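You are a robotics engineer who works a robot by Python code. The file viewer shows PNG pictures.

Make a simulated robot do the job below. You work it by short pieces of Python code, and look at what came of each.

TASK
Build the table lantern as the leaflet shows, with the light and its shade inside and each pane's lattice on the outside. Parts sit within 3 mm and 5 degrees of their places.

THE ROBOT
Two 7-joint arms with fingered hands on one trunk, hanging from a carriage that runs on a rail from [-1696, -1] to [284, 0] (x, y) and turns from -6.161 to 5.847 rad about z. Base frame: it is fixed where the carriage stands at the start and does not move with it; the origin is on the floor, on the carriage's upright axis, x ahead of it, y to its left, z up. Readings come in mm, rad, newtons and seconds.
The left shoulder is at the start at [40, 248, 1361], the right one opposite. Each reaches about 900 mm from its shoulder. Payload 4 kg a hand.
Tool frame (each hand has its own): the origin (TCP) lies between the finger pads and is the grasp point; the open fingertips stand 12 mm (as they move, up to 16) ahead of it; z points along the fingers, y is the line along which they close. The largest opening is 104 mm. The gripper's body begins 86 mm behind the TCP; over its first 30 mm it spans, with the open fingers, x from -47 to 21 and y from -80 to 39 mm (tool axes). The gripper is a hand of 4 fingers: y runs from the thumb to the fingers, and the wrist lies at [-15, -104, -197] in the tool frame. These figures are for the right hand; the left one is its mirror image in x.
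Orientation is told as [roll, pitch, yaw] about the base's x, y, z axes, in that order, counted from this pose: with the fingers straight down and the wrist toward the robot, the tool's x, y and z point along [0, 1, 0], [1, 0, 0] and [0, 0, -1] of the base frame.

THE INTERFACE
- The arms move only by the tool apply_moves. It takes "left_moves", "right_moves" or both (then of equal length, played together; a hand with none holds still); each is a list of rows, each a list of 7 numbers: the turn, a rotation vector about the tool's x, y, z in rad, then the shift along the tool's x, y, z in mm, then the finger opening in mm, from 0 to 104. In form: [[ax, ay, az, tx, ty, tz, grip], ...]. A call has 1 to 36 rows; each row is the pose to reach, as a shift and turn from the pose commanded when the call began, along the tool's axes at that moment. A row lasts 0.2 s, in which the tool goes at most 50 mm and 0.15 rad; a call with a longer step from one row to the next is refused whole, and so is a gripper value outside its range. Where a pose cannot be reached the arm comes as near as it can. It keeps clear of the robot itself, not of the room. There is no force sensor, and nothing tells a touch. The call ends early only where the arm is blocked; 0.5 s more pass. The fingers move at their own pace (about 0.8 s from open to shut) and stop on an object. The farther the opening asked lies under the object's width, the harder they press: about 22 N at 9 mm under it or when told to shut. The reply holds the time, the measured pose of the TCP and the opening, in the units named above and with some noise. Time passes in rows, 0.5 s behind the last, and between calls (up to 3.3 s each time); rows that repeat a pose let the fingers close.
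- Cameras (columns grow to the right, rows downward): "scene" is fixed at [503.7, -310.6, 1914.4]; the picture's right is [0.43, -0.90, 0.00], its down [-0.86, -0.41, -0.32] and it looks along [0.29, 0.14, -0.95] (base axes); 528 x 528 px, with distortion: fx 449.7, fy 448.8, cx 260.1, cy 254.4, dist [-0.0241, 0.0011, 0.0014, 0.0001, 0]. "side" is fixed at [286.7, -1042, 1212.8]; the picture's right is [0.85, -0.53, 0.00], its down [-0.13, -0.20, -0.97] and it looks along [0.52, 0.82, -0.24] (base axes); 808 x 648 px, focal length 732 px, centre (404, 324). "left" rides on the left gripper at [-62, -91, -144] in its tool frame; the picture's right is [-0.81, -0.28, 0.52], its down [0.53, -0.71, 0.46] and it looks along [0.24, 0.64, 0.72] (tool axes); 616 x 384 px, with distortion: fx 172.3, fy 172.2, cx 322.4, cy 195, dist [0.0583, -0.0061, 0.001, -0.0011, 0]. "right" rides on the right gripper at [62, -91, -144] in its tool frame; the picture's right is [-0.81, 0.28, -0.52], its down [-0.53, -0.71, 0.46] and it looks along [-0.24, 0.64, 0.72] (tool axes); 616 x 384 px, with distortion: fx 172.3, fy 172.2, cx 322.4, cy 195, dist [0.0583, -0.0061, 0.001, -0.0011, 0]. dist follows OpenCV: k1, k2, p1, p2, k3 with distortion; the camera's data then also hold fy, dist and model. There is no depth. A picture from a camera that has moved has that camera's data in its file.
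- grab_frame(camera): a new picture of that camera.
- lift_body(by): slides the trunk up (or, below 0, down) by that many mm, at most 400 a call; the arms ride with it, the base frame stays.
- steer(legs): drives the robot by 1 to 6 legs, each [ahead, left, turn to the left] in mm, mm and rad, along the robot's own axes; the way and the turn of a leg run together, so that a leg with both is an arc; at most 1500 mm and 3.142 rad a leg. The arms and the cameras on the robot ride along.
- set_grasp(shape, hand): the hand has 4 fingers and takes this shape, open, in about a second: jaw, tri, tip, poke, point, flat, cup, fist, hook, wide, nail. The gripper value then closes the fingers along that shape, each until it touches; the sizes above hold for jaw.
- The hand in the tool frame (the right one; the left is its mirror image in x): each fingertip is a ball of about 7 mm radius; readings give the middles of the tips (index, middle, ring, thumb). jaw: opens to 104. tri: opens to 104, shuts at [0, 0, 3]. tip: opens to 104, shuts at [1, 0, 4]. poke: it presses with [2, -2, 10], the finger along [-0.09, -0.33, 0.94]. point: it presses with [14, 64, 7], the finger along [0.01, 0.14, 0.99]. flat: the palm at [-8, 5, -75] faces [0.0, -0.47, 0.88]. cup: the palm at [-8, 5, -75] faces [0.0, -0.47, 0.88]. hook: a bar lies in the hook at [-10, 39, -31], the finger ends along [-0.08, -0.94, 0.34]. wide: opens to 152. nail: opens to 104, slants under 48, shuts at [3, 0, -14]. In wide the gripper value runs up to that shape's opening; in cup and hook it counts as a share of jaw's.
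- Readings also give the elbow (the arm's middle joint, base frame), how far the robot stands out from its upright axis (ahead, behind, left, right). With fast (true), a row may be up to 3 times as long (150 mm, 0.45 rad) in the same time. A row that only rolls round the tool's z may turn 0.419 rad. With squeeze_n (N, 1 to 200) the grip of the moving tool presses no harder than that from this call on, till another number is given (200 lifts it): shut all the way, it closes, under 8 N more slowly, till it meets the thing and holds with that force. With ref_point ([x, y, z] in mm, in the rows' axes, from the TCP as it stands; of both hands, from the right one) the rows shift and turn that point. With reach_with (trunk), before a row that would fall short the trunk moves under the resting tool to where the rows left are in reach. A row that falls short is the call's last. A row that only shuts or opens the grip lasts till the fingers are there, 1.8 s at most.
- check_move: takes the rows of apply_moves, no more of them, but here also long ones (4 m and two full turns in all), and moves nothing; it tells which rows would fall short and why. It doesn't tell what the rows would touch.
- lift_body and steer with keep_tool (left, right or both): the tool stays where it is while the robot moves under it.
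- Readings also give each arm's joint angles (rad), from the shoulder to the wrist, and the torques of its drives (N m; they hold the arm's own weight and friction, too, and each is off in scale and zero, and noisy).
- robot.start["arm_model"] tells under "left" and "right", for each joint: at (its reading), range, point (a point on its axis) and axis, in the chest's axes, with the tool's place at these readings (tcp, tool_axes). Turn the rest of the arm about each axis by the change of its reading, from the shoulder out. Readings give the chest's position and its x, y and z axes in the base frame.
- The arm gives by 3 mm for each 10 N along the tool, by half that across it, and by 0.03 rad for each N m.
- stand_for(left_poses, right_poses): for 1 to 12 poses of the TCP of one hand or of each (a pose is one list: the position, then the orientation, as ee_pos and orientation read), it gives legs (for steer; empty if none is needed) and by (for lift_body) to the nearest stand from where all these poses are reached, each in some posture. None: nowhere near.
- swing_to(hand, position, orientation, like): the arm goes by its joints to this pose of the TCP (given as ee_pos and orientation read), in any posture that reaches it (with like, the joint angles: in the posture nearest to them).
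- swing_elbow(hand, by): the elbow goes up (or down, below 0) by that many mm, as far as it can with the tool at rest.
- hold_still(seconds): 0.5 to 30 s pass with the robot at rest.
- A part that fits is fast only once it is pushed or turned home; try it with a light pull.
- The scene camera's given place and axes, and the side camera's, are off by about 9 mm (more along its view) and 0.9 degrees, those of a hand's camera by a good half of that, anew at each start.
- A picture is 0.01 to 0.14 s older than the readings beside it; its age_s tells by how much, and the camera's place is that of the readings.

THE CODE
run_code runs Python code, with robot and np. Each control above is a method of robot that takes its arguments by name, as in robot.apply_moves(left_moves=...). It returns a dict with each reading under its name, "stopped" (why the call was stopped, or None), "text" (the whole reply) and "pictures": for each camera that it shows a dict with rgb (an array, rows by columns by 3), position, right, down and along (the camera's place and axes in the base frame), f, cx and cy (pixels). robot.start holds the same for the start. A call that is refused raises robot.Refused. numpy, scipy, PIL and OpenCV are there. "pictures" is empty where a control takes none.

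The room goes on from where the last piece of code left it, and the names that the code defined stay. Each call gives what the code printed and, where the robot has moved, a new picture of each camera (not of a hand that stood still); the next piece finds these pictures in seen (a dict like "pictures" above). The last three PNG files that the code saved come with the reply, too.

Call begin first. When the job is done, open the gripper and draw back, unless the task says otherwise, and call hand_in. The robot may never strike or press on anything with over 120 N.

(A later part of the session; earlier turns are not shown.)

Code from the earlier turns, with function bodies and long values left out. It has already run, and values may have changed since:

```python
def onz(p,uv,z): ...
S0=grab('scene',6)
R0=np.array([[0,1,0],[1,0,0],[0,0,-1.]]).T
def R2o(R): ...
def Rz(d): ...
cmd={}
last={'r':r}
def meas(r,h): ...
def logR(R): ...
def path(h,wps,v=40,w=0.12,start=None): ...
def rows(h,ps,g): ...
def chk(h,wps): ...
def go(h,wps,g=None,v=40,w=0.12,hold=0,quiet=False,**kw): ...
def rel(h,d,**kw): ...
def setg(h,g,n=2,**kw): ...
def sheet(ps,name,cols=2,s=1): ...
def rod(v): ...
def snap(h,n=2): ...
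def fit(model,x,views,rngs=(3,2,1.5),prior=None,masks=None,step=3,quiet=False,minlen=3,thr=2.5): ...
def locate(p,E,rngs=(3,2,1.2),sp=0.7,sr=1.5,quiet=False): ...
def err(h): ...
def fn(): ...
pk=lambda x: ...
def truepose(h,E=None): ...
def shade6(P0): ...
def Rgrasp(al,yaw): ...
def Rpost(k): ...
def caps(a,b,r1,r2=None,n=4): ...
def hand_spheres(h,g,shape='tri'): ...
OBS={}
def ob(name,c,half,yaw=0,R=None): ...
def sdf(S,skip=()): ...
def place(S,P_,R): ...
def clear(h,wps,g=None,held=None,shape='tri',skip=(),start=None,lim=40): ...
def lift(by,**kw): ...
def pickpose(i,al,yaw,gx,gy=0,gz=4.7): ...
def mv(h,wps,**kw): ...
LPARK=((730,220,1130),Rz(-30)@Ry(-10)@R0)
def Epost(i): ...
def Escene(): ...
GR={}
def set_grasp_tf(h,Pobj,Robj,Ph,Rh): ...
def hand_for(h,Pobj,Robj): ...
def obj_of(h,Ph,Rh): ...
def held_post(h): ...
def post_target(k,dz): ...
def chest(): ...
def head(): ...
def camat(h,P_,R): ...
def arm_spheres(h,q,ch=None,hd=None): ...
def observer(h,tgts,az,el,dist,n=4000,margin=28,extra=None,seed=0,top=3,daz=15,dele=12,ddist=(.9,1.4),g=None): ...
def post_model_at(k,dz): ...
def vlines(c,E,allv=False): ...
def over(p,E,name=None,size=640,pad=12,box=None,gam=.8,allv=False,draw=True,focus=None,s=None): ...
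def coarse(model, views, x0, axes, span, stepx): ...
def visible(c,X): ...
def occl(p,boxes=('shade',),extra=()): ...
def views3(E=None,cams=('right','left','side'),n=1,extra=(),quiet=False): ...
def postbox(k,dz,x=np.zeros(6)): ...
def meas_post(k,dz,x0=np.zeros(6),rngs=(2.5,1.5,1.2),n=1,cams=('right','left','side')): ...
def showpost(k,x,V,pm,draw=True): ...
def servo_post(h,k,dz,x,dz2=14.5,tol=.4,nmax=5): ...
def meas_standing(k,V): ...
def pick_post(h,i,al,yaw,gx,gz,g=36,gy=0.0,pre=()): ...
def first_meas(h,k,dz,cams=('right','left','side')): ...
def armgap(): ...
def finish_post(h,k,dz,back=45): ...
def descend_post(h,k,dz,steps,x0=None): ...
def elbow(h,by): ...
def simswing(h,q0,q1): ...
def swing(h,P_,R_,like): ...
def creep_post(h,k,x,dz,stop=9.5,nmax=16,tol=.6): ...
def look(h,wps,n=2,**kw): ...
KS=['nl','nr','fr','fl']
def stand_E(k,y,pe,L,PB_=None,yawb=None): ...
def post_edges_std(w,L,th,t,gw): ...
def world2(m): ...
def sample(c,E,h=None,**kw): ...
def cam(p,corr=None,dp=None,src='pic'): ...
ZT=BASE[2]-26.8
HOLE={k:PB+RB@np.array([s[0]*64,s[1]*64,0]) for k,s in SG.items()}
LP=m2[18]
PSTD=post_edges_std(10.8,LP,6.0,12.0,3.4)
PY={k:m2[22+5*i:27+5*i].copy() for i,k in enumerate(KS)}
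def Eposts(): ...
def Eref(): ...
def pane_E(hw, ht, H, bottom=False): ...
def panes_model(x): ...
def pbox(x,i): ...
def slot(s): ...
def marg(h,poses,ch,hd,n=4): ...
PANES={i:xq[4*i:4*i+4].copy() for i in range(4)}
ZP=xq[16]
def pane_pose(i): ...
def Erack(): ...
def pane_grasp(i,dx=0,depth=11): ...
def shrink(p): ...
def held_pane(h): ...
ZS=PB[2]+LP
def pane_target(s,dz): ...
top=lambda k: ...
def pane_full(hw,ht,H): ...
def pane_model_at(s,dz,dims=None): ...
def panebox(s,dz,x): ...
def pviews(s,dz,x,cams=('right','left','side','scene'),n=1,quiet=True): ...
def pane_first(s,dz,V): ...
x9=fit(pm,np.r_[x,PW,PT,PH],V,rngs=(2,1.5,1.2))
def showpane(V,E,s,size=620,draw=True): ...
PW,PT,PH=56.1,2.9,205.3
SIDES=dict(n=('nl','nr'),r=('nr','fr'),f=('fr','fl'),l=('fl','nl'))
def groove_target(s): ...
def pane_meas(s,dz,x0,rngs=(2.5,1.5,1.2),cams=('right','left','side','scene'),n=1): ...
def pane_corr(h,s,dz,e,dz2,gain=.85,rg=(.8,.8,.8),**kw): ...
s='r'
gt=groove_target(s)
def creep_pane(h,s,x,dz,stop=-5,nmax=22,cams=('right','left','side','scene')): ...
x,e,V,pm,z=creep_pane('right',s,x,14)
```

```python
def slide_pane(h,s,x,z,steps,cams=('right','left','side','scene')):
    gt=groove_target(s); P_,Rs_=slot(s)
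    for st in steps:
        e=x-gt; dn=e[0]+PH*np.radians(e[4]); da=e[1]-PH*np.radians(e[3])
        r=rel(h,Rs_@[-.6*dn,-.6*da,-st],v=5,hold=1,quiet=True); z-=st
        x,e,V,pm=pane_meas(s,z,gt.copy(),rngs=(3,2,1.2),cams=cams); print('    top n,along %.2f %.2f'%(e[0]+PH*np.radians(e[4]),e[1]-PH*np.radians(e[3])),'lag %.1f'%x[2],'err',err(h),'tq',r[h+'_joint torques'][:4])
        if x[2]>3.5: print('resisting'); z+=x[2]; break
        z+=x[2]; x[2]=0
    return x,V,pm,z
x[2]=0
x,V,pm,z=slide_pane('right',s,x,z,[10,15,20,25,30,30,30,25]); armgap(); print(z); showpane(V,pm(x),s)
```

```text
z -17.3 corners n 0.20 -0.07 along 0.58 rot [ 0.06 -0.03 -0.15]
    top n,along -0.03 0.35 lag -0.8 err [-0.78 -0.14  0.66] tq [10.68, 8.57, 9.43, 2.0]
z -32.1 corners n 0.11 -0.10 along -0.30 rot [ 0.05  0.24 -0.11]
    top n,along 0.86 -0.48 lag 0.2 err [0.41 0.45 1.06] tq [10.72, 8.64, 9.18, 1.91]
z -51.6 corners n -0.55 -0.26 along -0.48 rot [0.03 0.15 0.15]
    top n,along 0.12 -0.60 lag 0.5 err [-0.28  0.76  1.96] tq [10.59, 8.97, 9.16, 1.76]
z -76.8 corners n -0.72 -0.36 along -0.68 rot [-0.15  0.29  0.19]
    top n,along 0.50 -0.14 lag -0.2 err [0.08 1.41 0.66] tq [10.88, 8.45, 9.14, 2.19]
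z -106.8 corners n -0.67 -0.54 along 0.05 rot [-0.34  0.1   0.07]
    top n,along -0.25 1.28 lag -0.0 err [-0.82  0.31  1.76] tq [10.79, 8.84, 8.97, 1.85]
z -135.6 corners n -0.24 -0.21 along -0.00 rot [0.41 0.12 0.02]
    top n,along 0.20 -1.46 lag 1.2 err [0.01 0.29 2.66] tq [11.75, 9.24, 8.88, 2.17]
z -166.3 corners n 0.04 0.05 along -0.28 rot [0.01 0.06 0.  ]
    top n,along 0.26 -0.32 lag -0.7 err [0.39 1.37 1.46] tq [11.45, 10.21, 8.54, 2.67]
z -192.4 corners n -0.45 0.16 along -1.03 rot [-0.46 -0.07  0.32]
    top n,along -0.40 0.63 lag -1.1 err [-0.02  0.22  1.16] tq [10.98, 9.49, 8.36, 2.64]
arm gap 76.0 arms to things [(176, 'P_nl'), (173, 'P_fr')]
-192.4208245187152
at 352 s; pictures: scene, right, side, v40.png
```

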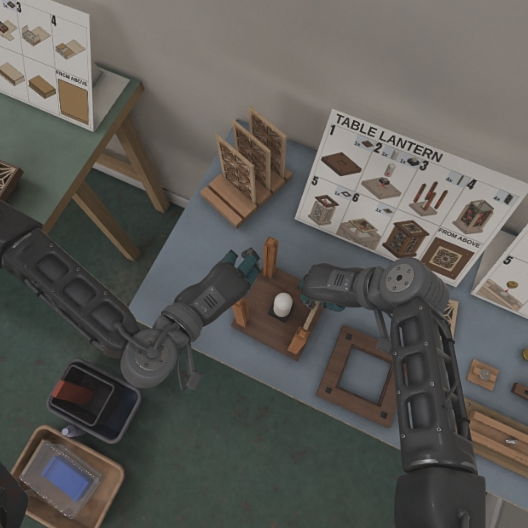

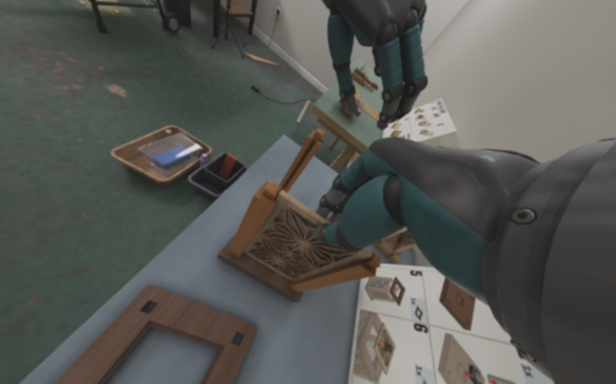

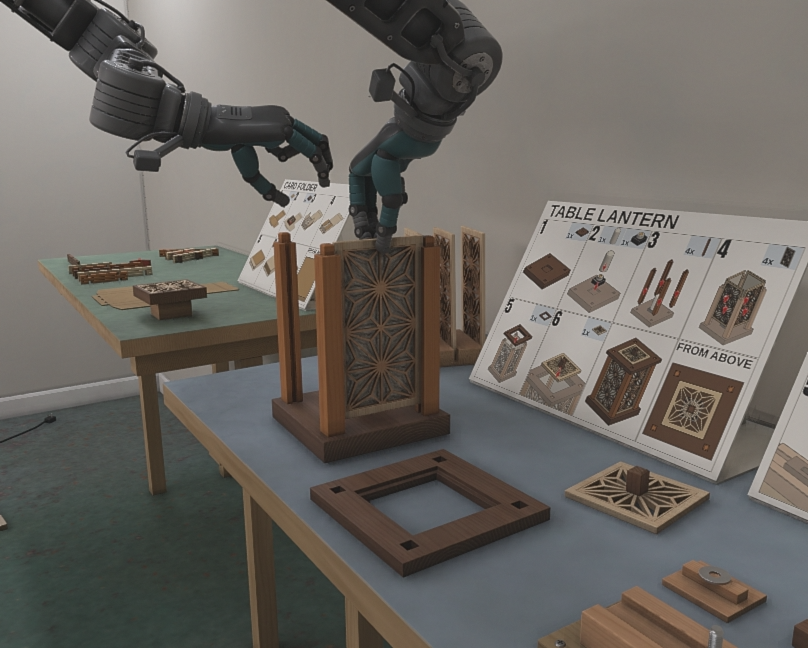

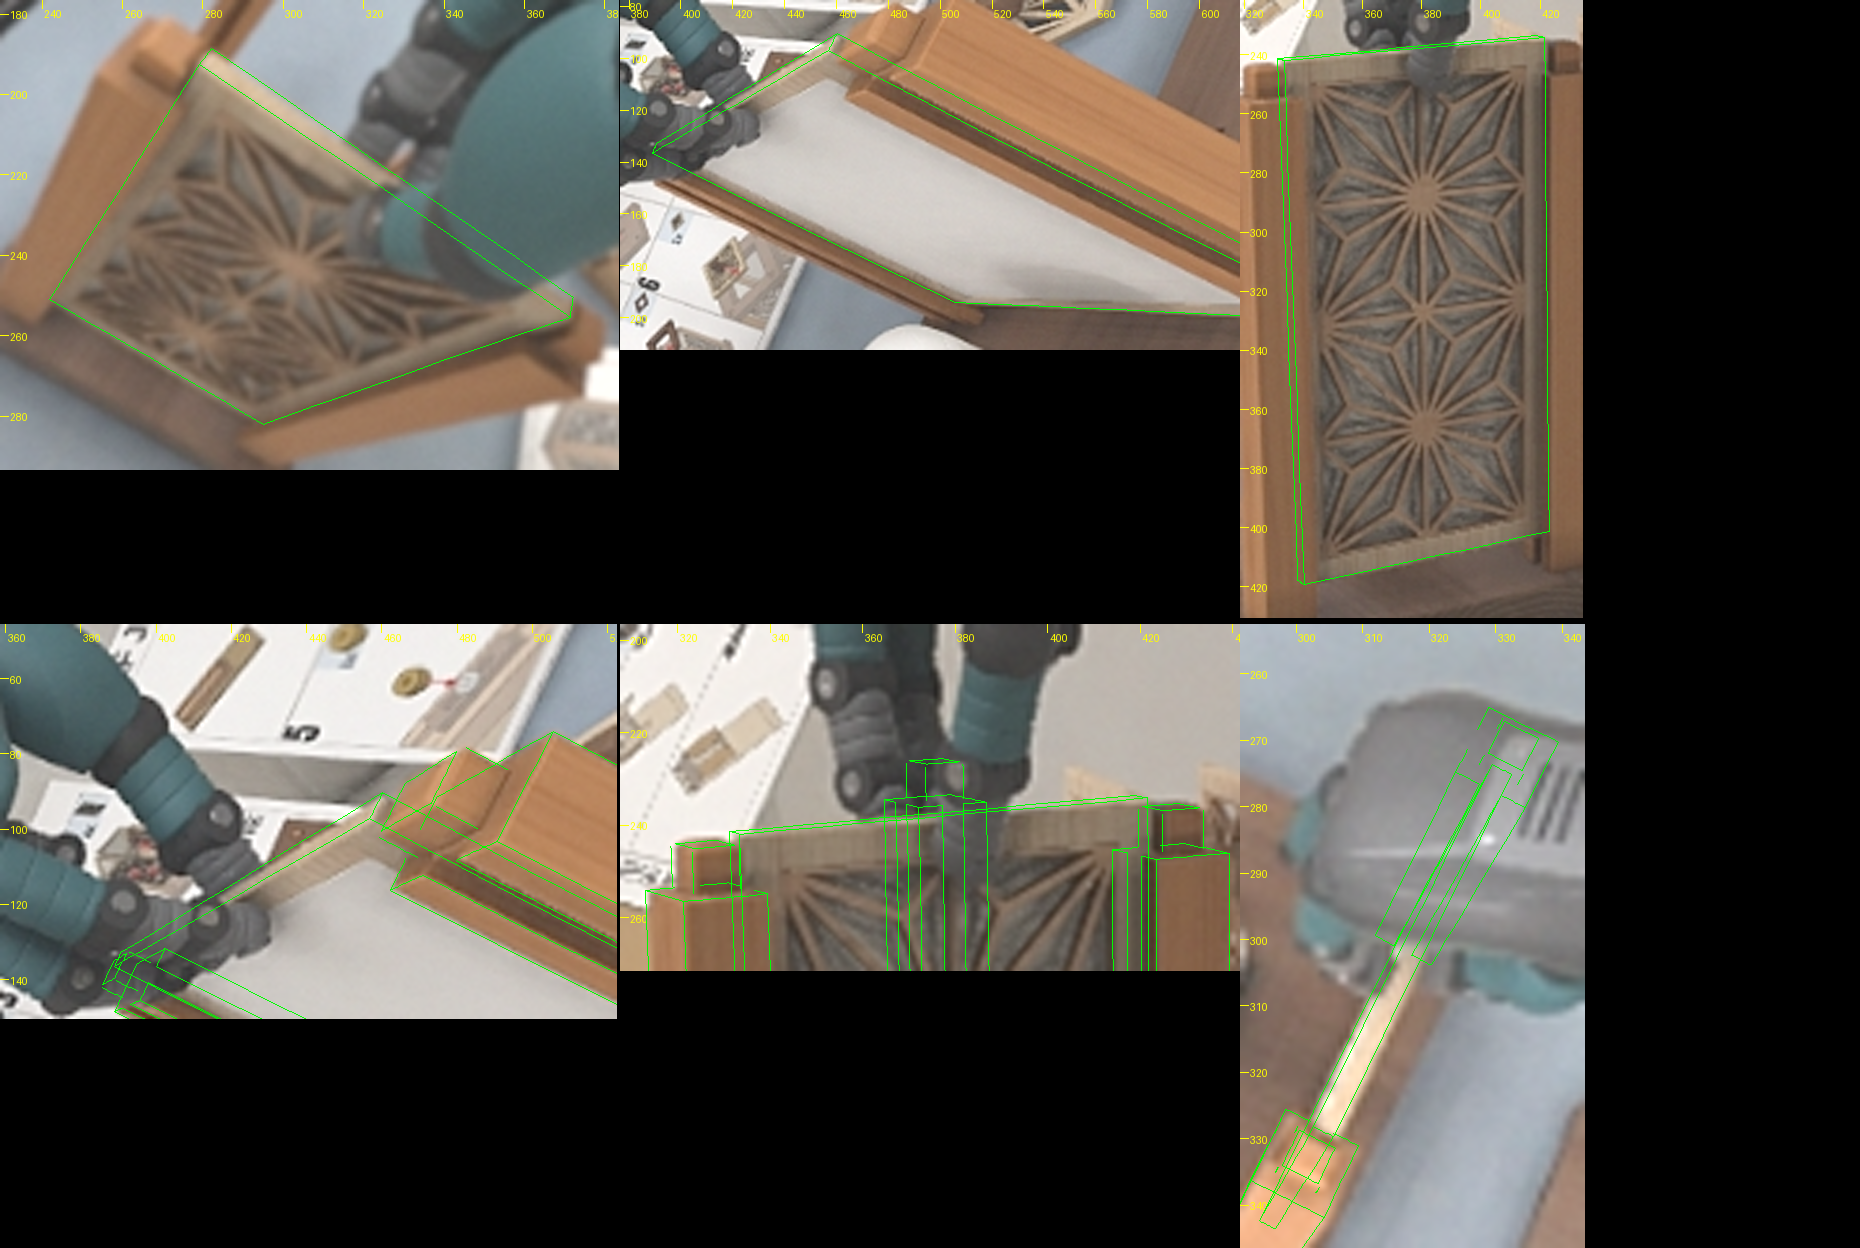

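```python
def seat_pane(h,s,z,cams=('right','left','side','scene')):
    gt=groove_target(s)
    rel(h,[0,0,-(z+LP)+3],v=3,hold=1,quiet=True); x,e,V,pm=pane_meas(s,-LP+3,gt.copy(),rngs=(3,2,1.2),cams=cams)
    rel(h,[0,0,-4.5-x[2]],v=1.5,hold=2,quiet=True); x,e,V,pm=pane_meas(s,-LP,gt.copy(),rngs=(3,2,1.2),cams=cams)
    if x[2]>1.5: raise RuntimeError('not seated')
    setg(h,26,n=3); rel(h,[0,0,55],v=12)
    x,e,V,pm=pane_meas(s,-LP,gt.copy(),rngs=(3,2,1.2),cams=cams)
    P_,Rs_=slot(s); ob('W_'+s,P_+[0,0,PH/2],(3,54,PH/2),R=Rs_); return x,V,pm
x,V,pm=seat_pane('right','r',z)
def remeasure_posts(V,ks=KS,upd=True):
    for k in ks:
        W=[]
        for p in V:
            q=dict(p); q['obox']=[(c,R,np.maximum(hf-.5,.5)) for j,(c,R,hf) in OBS.items() if (j=='shade' or j.startswith(('P_','W_'))) and j!='P_'+k]; W.append(q)
        y=fit(lambda y:stand_E(k,y,PSTD,LP),PY[k],W,rngs=(2.5,1.5,1.2),prior=np.array([.15,.15,.3,.3,1]),quiet=True)
        R=rod(np.radians(y[2:])); print(k,y,'top offset',(np.r_[y[:2],0]+R@[0,0,LP+6])[:2])
        if upd: PY[k]=y
remeasure_posts(V,upd=False)
```

```text
z -203.2 corners n 0.12 -0.88 along -67.63 rot [-0.58 -0.23 -0.53]
z -205.7 corners n -0.10 0.31 along -65.69 rot [0.18 0.03 0.22]
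Traceback (most recent call last):
  File "code85", line 10, in <module>
    x,V,pm=seat_pane('right','r',z)
           ~~~~~~~~~^^^^^^^^^^^^^^^
  File "code85", line 6, in seat_pane
    if x[2]>1.5: raise RuntimeError('not seated')
                 ^^^^^^^^^^^^^^^^^^^^^^^^^^^^^^^^
RuntimeError: not seated
at 355 s; pictures: scene, right, side
```

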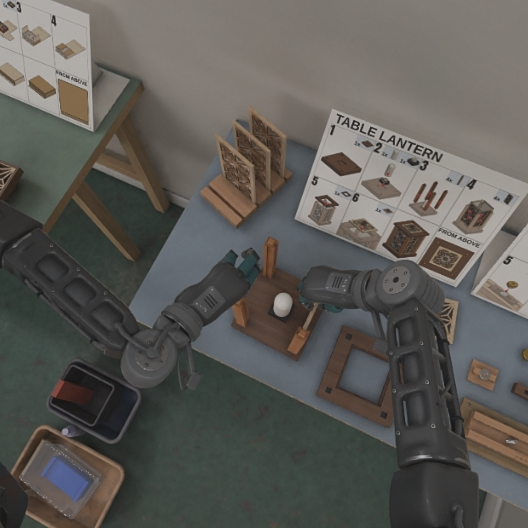

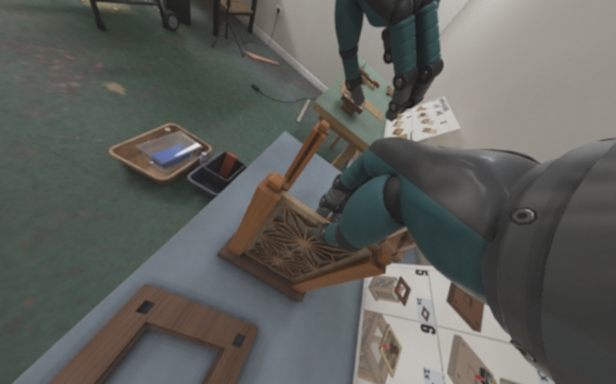

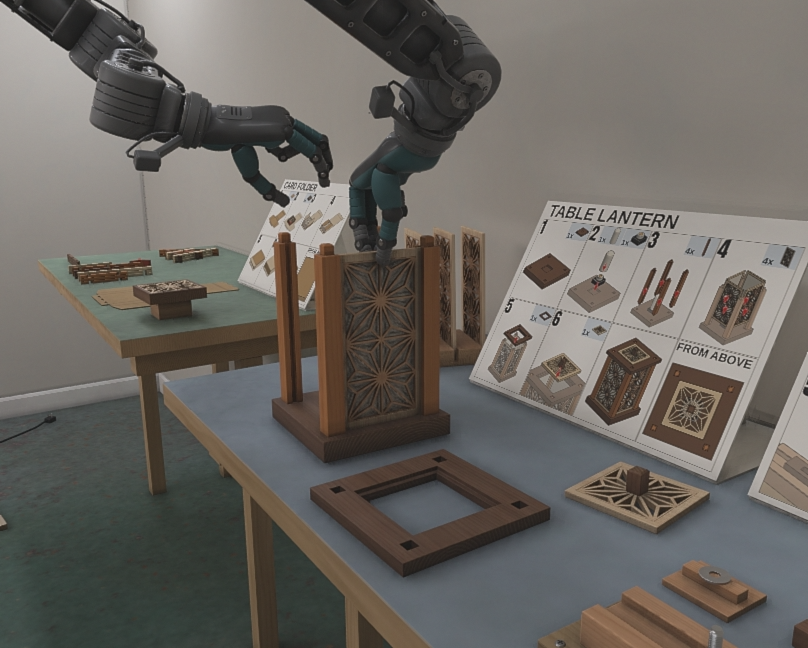

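```python
def pane_meas(s,dz,x0,rngs=(2.5,1.5,1.2),cams=('right','left','side','scene'),n=1):
    V=pviews(s,dz,x0,cams,n); pm=pane_model_at(s,dz)
    pr=np.array([.1,.03,5,.03,.05,.1]) if dz<-160 else np.array([1,1,5,1,1,1.]) if dz<-10 else None
    x=fit(pm,x0,V,rngs=rngs,quiet=True,prior=pr); e=x-groove_target(s)
    print('z %.1f'%(dz+x[2]),'corners n %.2f %.2f'%(e[0]-54*np.radians(e[5]),e[0]+54*np.radians(e[5])),'along %.2f'%e[1],'rot',e[3:]); return x,e,V,pm
x,e,V,pm=pane_meas('r',-LP,groove_target('r'),rngs=(3,2,1.2)); print(err('right'),last['r']['right_joint torques'])
r=rel('right',[0,0,-1.5],hold=2); print(r['right_joint torques'])
x,e,V,pm=pane_meas('r',-LP,groove_target('r'),rngs=(3,2,1.2)); showpane(V,pm(x),'r',draw=False)
```

```text
z -206.4 corners n -0.29 -0.16 along -0.00 rot [-0.03  0.05  0.07]
[-0.22  0.62  3.17] [10.12, 9.64, 7.01, 2.15, 0.16, 0.25, -0.06]
right at [ 701.42 -332.92 1084.83] err [-0.22  0.32  4.27] [ 0.07 -0.02 -0.13] open 2.3 q [ 0.58  1.09 -1.    1.48  1.92 -1.13 -1.58]
[9.76, 8.6, 6.45, 1.07, -0.28, 0.4, -0.12]
z -206.6 corners n -0.36 -0.23 along -0.00 rot [-0.03  0.03  0.07]
at 356 s; pictures: scene, side, v41.png
```

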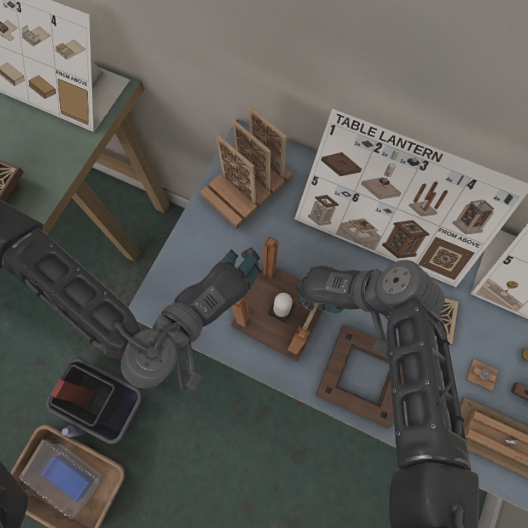

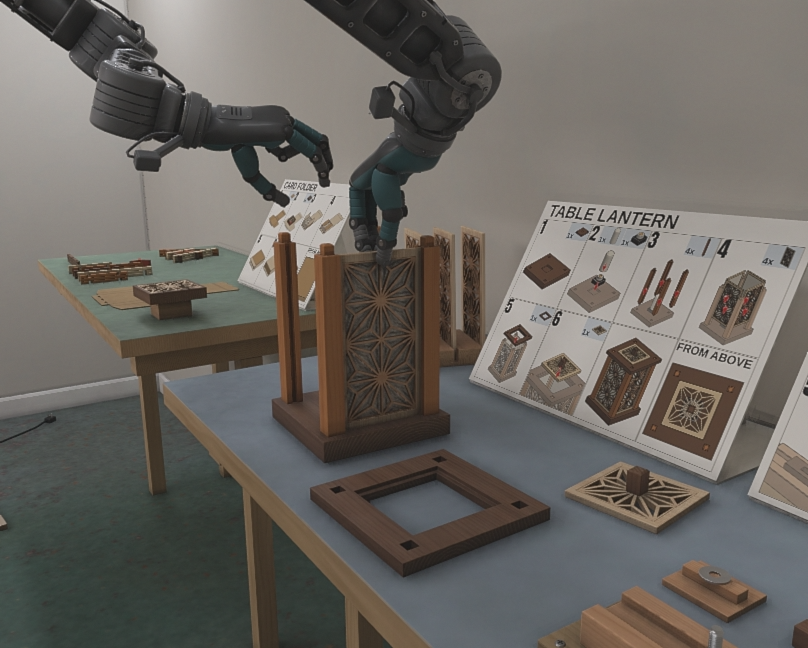

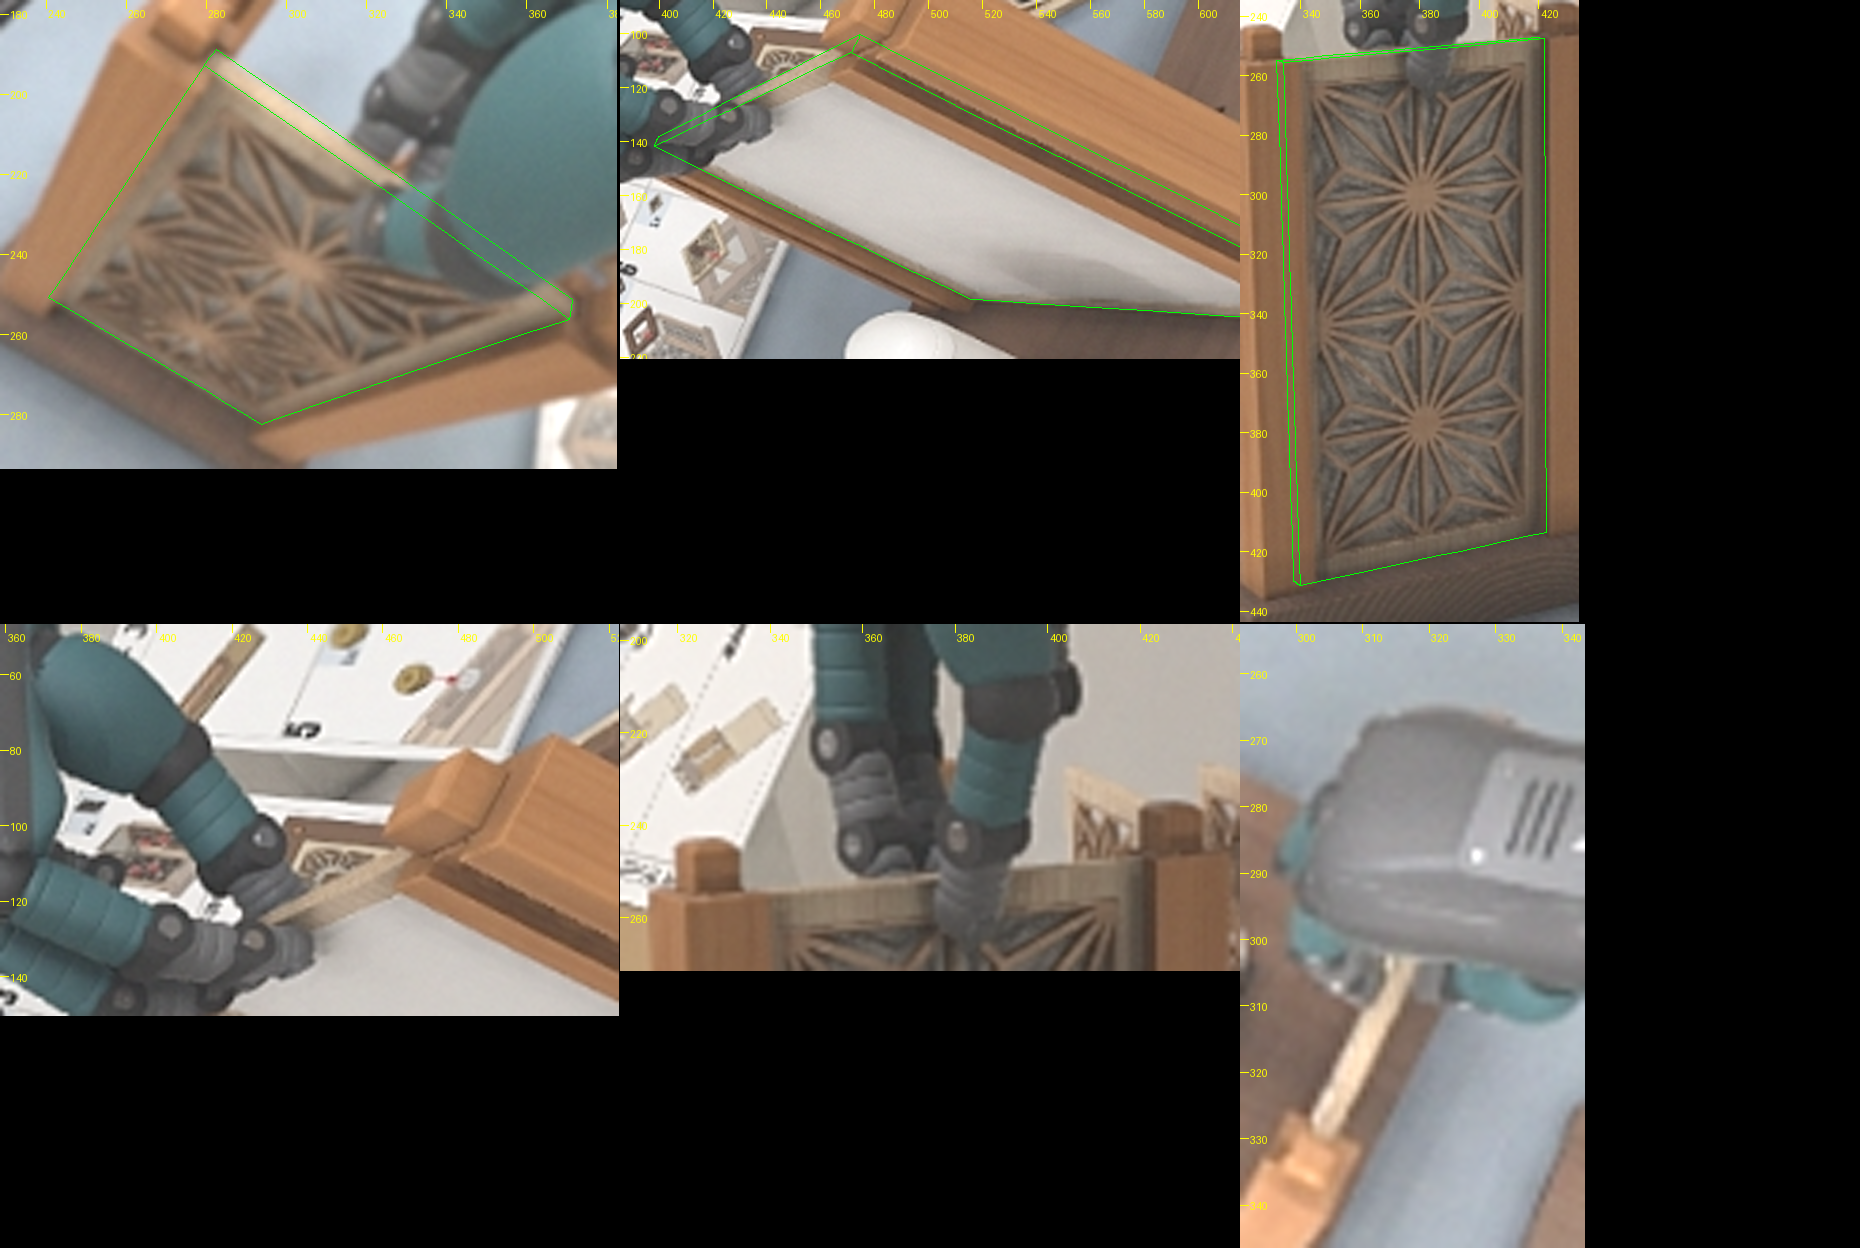

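```python
def release_pane(h,s,cams=('right','left','side','scene')):
    rel(h,[0,0,2],quiet=True); setg(h,26,n=3); rel(h,[0,0,60],v=12)
    x,e,V,pm=pane_meas(s,-LP,groove_target(s),rngs=(3,2,1.2),cams=cams)
    P_,Rs_=slot(s); ob('W_'+s,P_+[0,0,PH/2],(3,54,PH/2),R=Rs_); return x,V,pm
x,V,pm=release_pane('right','r')
def remeasure_posts(V,ks=KS,upd=True):
    for k in ks:
        W=[]
        for p in V:
            q=dict(p); q['obox']=[(c,R,np.maximum(hf-.5,.5)) for j,(c,R,hf) in OBS.items() if (j=='shade' or j.startswith(('P_','W_'))) and j!='P_'+k]; W.append(q)
        y=fit(lambda y:stand_E(k,y,PSTD,LP),PY[k],W,rngs=(2.5,1.5,1.2),prior=np.array([.15,.15,.3,.3,1]),quiet=True)
        R=rod(np.radians(y[2:])); print(k,y,'top offset',(np.r_[y[:2],0]+R@[0,0,LP+6])[:2])
        if upd: PY[k]=y
remeasure_posts(V,upd=False)
def drive(legs):
    c0,h0=chest(),head(); r=robot.steer(legs=legs); last['r']=r; r=robot.hold_still(seconds=.5); last['r']=r; c1,h1=chest(),head(); dR=Rz(h1-h0)
    for h in('left','right'):
        cmd[h]=(np.r_[c1[:2],c0[2]]+dR@(cmd[h][0]-c0),dR@cmd[h][1]); print(h,cmd[h][0],'err',err(h),np.degrees(logR(meas(r,h)[1]@cmd[h][1].T)))
    print('chest',c1,'head',round(h1,2),r['stopped']); return r
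wl=[((700,-20,1230),cmd['left'][1]),((740,150,1230),LPARK[1])]; clear('left',wl); mv('left',wl)
w=[((760,-330,1230),Rz(30)@R0)]; clear('right',w); mv('right',w)
drive([[0,0,float(np.radians(32))]]); lift(45); armgap()
```

```text
right at [ 701.42 -332.92 1086.83] err [-1.32 -0.18  2.27] [ 0.07  0.09 -0.13] open 25.9 q [ 0.61  1.09 -1.03  1.47  1.93 -1.12 -1.59]
right at [ 701.42 -332.92 1146.83] err [-0.42  0.12  1.67] [ 0.12  0.21 -0.18] open 25.9 q [ 0.64  1.18 -0.98  1.6   1.95 -1.17 -1.49]
z -206.7 corners n -0.32 -0.17 along -0.00 rot [-0.02  0.13  0.08]
nl [ 0.2   0.16  0.05 -0.01 -0.05] top offset [ 0.16 -0.03]
nr [ 0.14  0.03 -0.05  0.02  0.21] top offset [0.19 0.23]
fr [ 0.15  0.31  0.03  0.09 -0.53] top offset [0.47 0.21]
fl [-0.14  0.16 -0.01  0.03  0.1 ] top offset [-0.03  0.19]
clear: []
left at [ 740.  150. 1230.] err [-4.6 -0.5 -1.9] [-0.36  0.17  0.14] open 43.8 q [ 1.2   1.13 -1.64  2.21  0.52 -0.74  0.98]
clear: []
right at [ 760. -330. 1230.] err [-1.5 -1.6  1. ] [-0.05 -0.03  0.02] open 25.9 q [ 0.68  1.37 -0.96  1.98  1.26 -0.74  0.09]
left [ 579.59  387.74 1230.  ] err [-3.59 -2.84 -0.5 ] [-0.22 -0.04  0.1 ]
right [ 859.02   -3.05 1230.  ] err [-1.22 -1.25  2.1 ] [ 0.08 -0.1   0.02]
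chest [ 260.7   -0.  1558.6] head 33.18 None
left err after lift [-2.99 -3.24 -1.6 ]
right err after lift [-1.52 -0.45  0.4 ]
chest [259.6, -0.8, 1603.3] None
arm gap 377.0 arms to things [(620, 'wall'), (236, 'wall')]
at 369 s; pictures: scene, right, left, side
```

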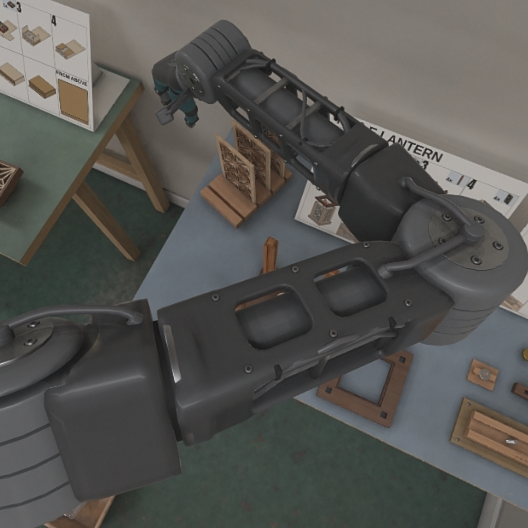

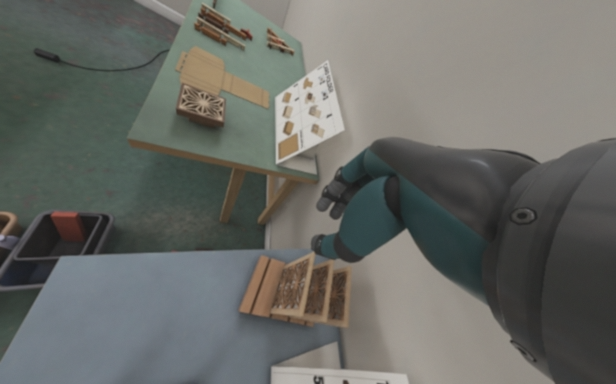

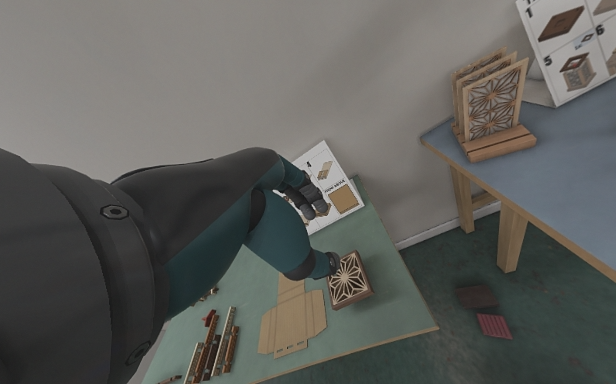

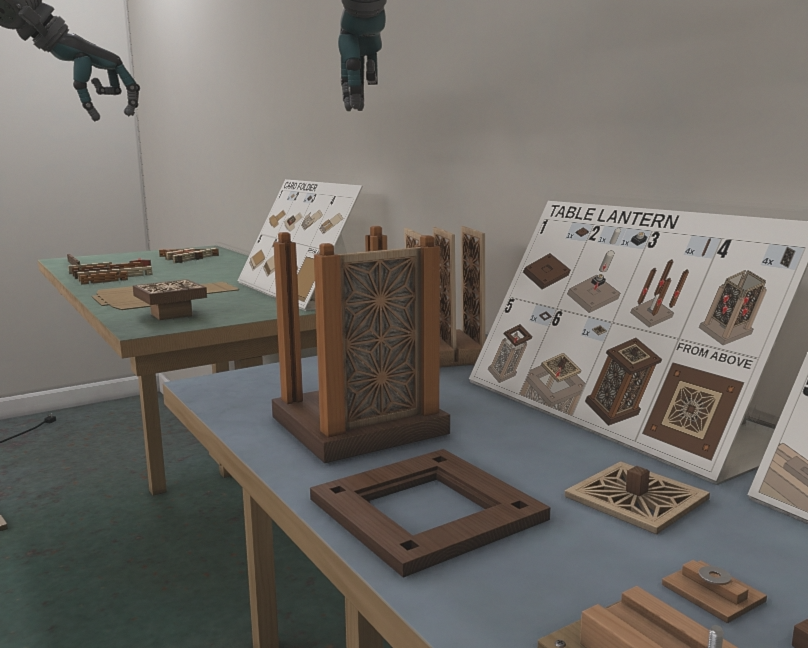

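```python
print('table far corner',onz(cam(S0),[(236,119),(287,139)],ZT))
Pg,Rg=pane_grasp(3,1,5)
set_grasp_tf('right',np.array([*Pg[:2],ZP]),Rz(-19.3),Pg,Rg)
Pt,Rt=hand_for('right',*pane_target('f',30))
w0=[((960,-70,1200),Rz(10)@R0),(Pg+[0,0,70],Rg),(Pg+[0,0,30],Rg)]
w1=[(Pg,Rg),(Pg+[0,0,280],Rg),((900,-150,1350),Rz(70)@R0),((820,-230,1350),Rz(140)@R0),(Pt+[0,0,20],Rt),(Pt,Rt),(Pt-[0,0,238],Rt)]
clear('right',w0+w1[:1],g=24,lim=70); print(chk('right',w0+w1))
```

```text
table far corner [[1135.82   58.94  861.63]
 [1137.8   -92.1   861.63]]
clear: [(('hand', 'W_3'), (7.6, [1033.0, -79.0, 1078.0])), (('hand', 'W_2'), (16.8, [1033.0, -79.0, 1068.0])), (('hand', 'wall'), (17.8, [1033.0, -79.0, 1138.0])), (('hand', 'W_1'), (65.4, [1033.0, -79.0, 1068.0]))]
every row is in reach
right fingertips at the last pose, as now bent (base frame): [[749.0, -281.0, 1085.0], [750.0, -263.0, 1086.0], [778.0, -249.0, 1145.0], [791.0, -274.0, 1087.0]]
at 369 s; pictures: scene, side
```

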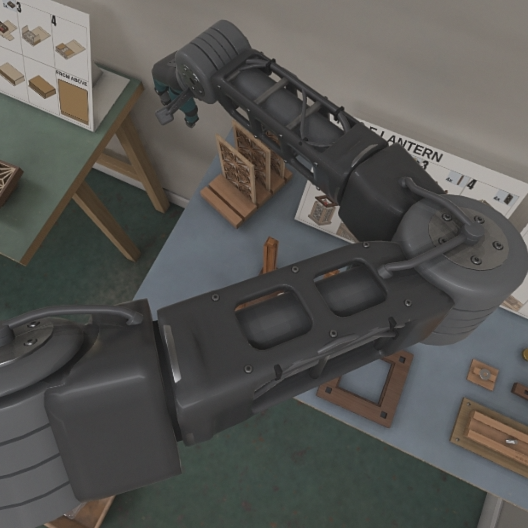

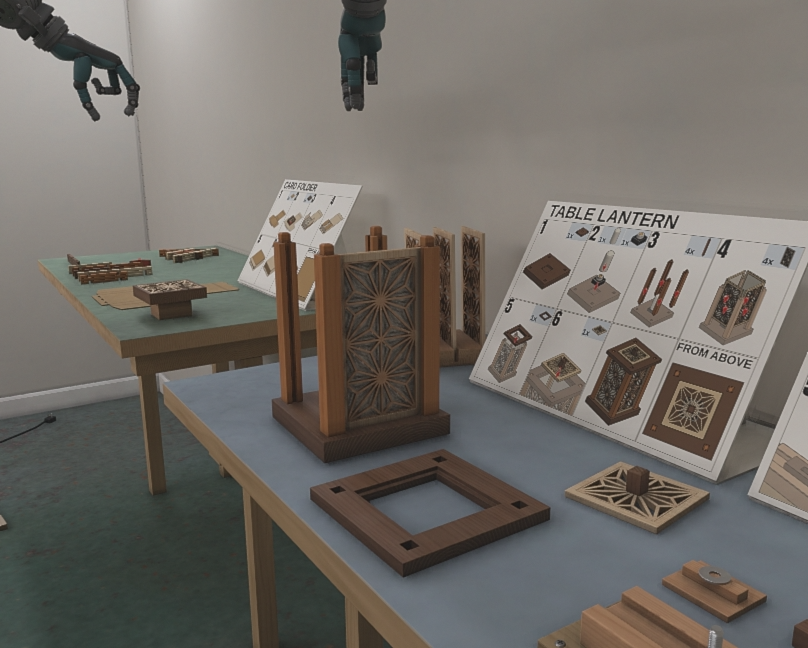

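```python
import inspect
h='right'
clear(h,w0,g=24)
mv(h,w0,g=24,hold=2)
p=shrink(occl(snap(h,1))); T=locate(p,Erack())
sheet([over(p,Erack(),size=800)],fn(),cols=1)
```

```text
clear: [(('hand', 'wall'), (17.8, [1033.0, -79.0, 1138.0])), (('hand', 'W_3'), (19.2, [1033.0, -79.0, 1098.0])), (('hand', 'W_2'), (28.7, [1033.0, -79.0, 1098.0]))]
right at [1032.63  -79.29 1098.35] err [-1.73  2.99  0.35] [-0.09 -0.09 -0.07] open 26.0 q [ 0.65  0.8  -0.93  1.16  0.37 -1.07  1.44]
true-cmd [-1.27  1.91 -1.86] [-2.16 -3.73  0.12] meas-cmd [-0.89  2.68  0.02] n 212 med 0.3
at 373 s; pictures: scene, right, side, v42.png
```

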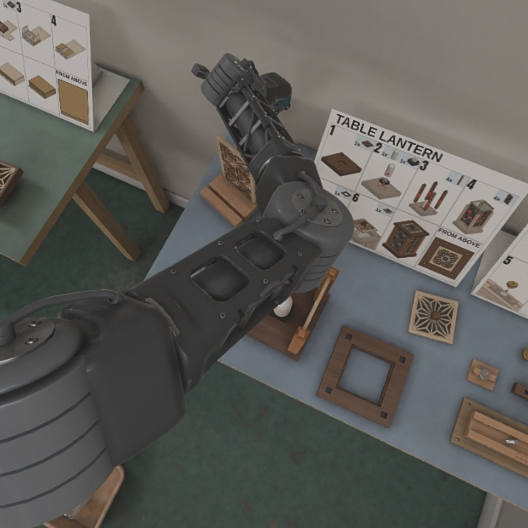

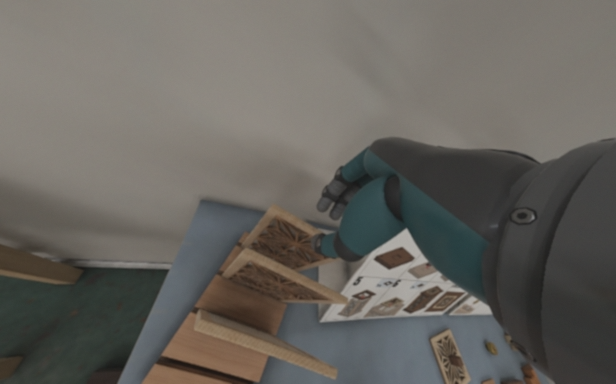

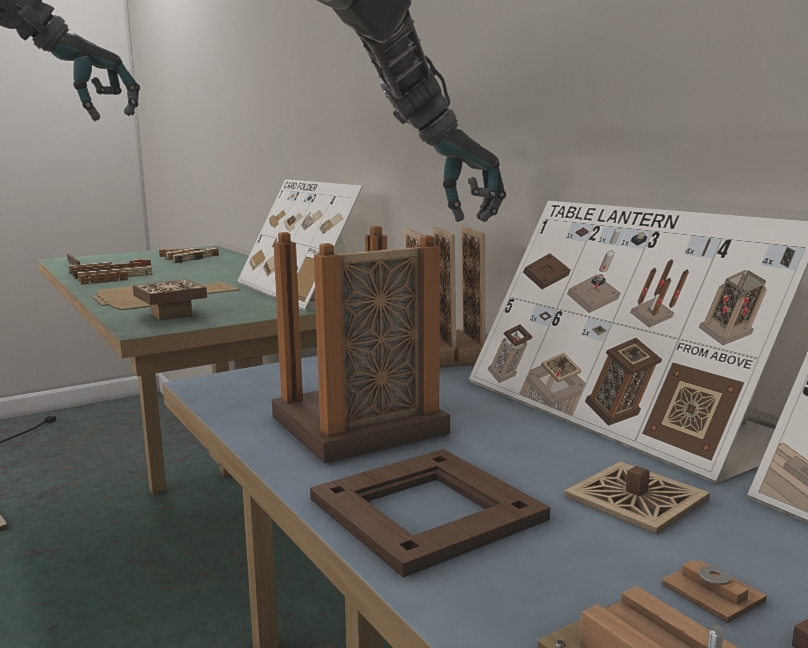

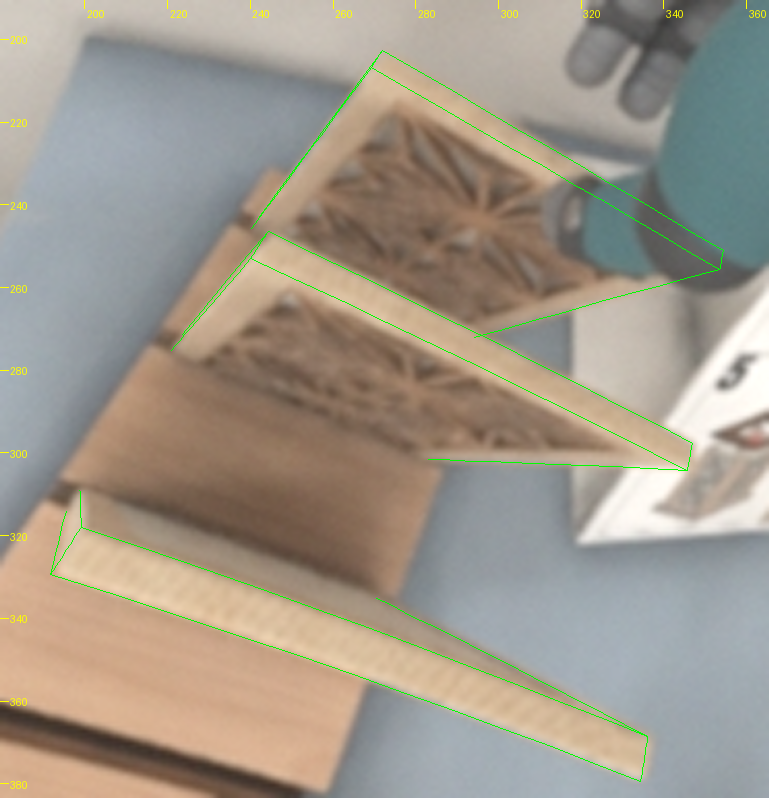

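```python
e=T[0]-cmd[h][0]
go(h,[(Pg-e,Rg)],v=6,hold=2)
p=shrink(occl(snap(h,1))); T=locate(p,Erack()); print('true-goal',T[0]-Pg)
d=Pg-T[0]
if np.linalg.norm(d)>1.0:
    rel(h,d*.8,v=2,hold=2); p=shrink(occl(snap(h,1))); T=locate(p,Erack()); print('true-goal',T[0]-Pg)
setg(h,0,n=5,squeeze_n=15)
p2=shrink(occl(snap(h,1)))
rel(h,[0,0,12],v=3,hold=1); rel(h,[0,0,28],v=8,hold=1)
p3=snap(h,1)
sheet([over(p,Erack(),size=600),over(p2,Erack(),size=600),over(p3,Erack(),size=600,draw=False) if 'dp' in p3 else over(p2,Erack(),size=600,draw=False)],fn(),cols=3)
```

```text
right at [1033.9   -81.19 1070.21] err [-0.4  -0.21  2.39] [-0.13 -0.2  -0.07] open 26.0 q [ 0.64  0.76 -0.93  1.06  0.35 -1.    1.44]
true-cmd [-0.51 -0.93 -0.03] [-2.88 -4.82  0.46] meas-cmd [-0.34  0.34  1.96] n 246 med 0.29
true-goal [ 0.77 -2.84  1.83]
right at [1033.29  -78.92 1068.75] err [-0.49 -1.68  2.35] [-0.13 -0.2  -0.07] open 26.0 q [ 0.64  0.75 -0.93  1.06  0.35 -1.    1.44]
true-cmd [-0.42 -1.96 -0.08] [-2.83 -4.05  0.72] meas-cmd [-0.29 -1.19  1.82] n 249 med 0.26
true-goal [ 0.24 -1.6   0.31]
right at [1033.29  -78.92 1068.75] err [ 0.91 -1.18  2.55] [-0.15 -0.25  0.11] open 3.1 q [ 0.64  0.75 -0.94  1.06  0.34 -1.    1.44]
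right at [1033.29  -78.92 1080.75] err [-0.29 -1.58  2.85] [-0.08 -0.22 -0.01] open 3.1 q [ 0.64  0.78 -0.92  1.11  0.36 -1.03  1.43]
right at [1033.29  -78.92 1108.75] err [ 0.31 -0.28  2.65] [-0.04 -0.11 -0.01] open 1.8 q [ 0.65  0.83 -0.93  1.19  0.39 -1.09  1.43]
at 380 s; pictures: scene, right, side, v43.png
```

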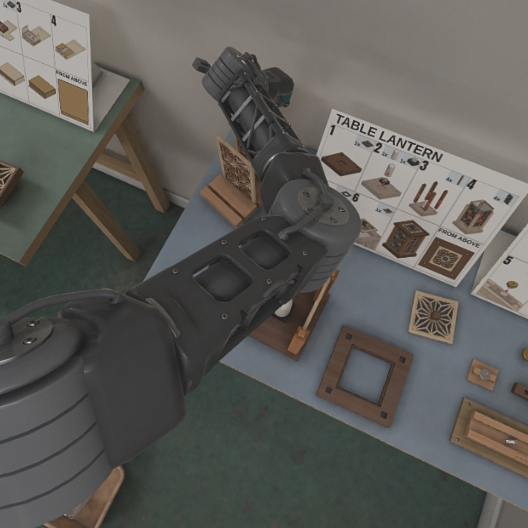

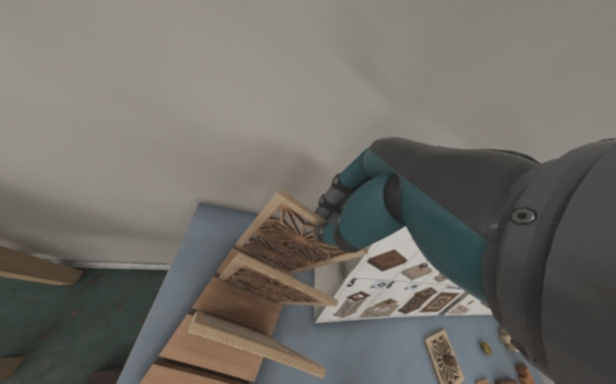

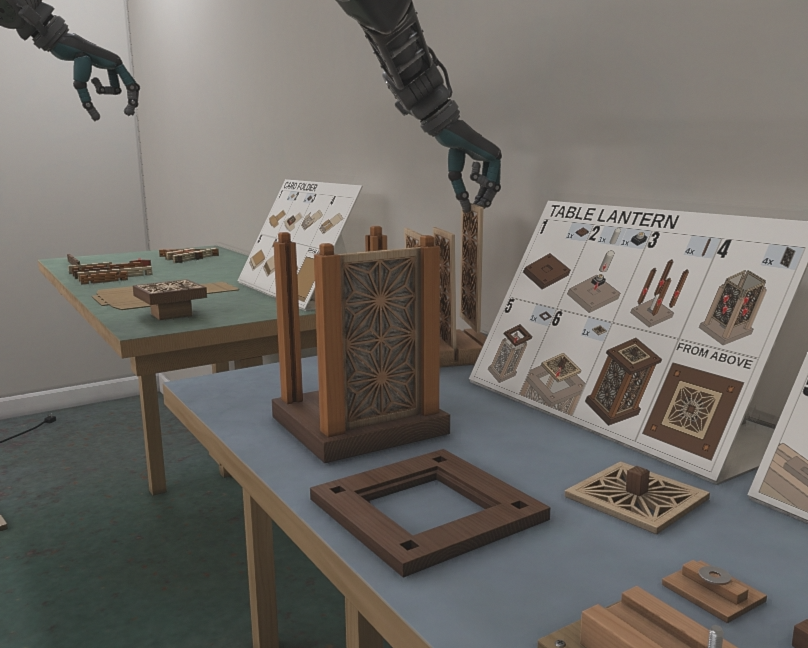

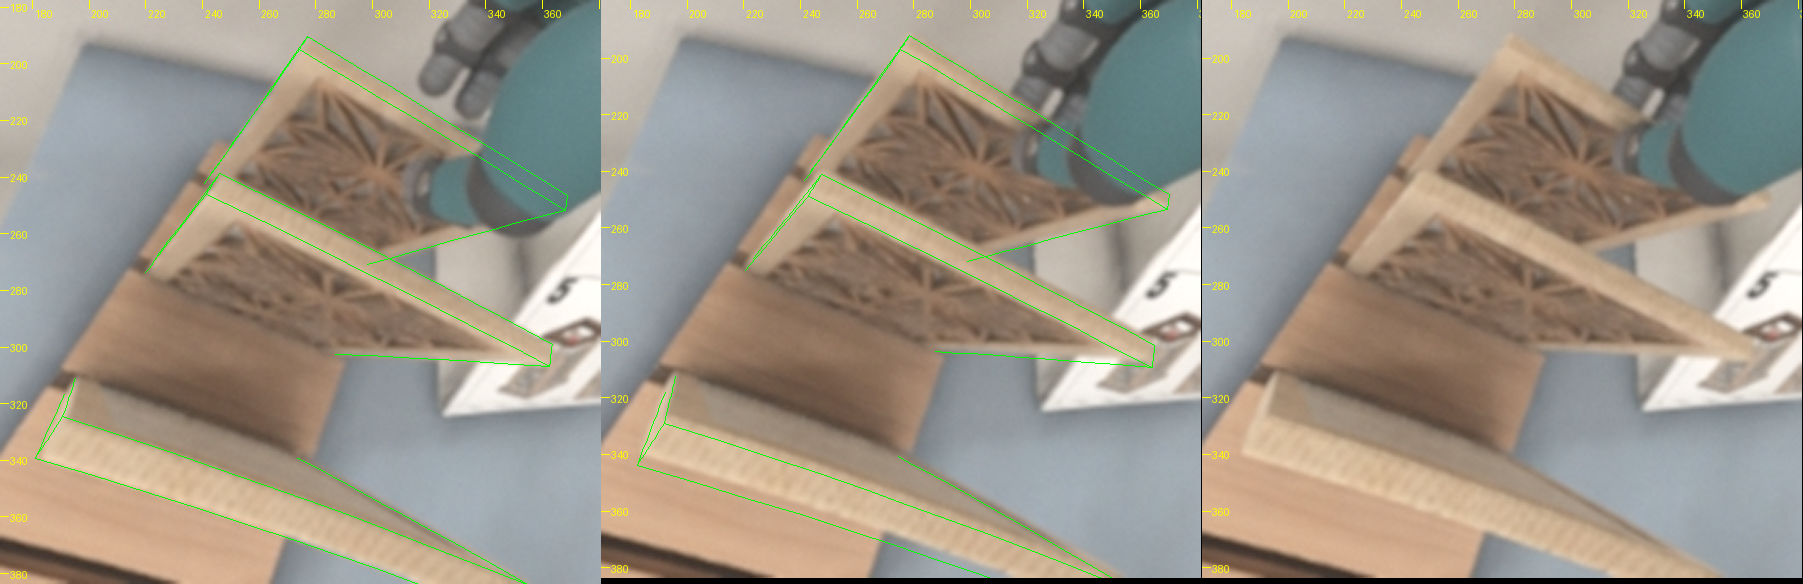

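```python
set_grasp_tf(h,np.array([*(Pg[:2]+Rz(-19.3)[:2,:2]@[-1,0]),ZP]),Rz(-19.3),*T)
print(GR[h])
PANES.pop(3); OBS.pop('W_3')
s='f'
Pt,Rt=hand_for(h,*pane_target(s,30)); print(Pt,np.degrees(R2o(Rt)))
w=[(np.r_[cmd[h][0][:2],1348],cmd[h][1]),(np.array([900,-150,1355.]),Rz(70)@R0),(np.array([820,-230,1355.]),Rz(140)@R0),(Pt+[0,0,22],Rt),(Pt,Rt)]
clear(h,w,held=held_pane(h))
print(robot.check_move(**{h+'_moves':rows(h,path(h,w+[(Pt-[0,0,238],Rt)],v=100,w=.3),0)})['text'])
```

```text
(array([ 1.42, -1.73, -4.7 ]), array([[-0.,  1., -0.],
       [ 1.,  0.,  0.],
       [ 0., -0., -1.]]))
[ 768.43 -271.   1326.25] [ -0.08  -0.27 177.55]
clear: [(('held', 'P_fl'), (16.2, [768.0, -271.0, 1326.0])), (('held', 'P_fr'), (16.2, [768.0, -271.0, 1326.0])), (('hand', 'wall'), (17.1, [1033.0, -79.0, 1119.0])), (('held', 'rackfoot'), (27.0, [1033.0, -79.0, 1119.0])), (('held', 'W_r'), (32.3, [768.0, -271.0, 1326.0])), (('held', 'W_2'), (36.2, [1033.0, -79.0, 1119.0]))]
right hand would fall short: row 16, 17, 18, 19, 20, 21 (row 16: joint 6, 7 at its end (1 is at the shoulder); short by 5.0 mm and 1.466 rad; another posture of the arm reaches the last pose; with reach_with the robot looks for a place from which the rows are in reach)
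right fingertips at the last pose, as now bent (base frame): [[762.0, -279.0, 1087.0], [763.0, -266.0, 1086.0], [773.0, -247.0, 1156.0], [778.0, -273.0, 1087.0]]
at 380 s; pictures: scene, side
```

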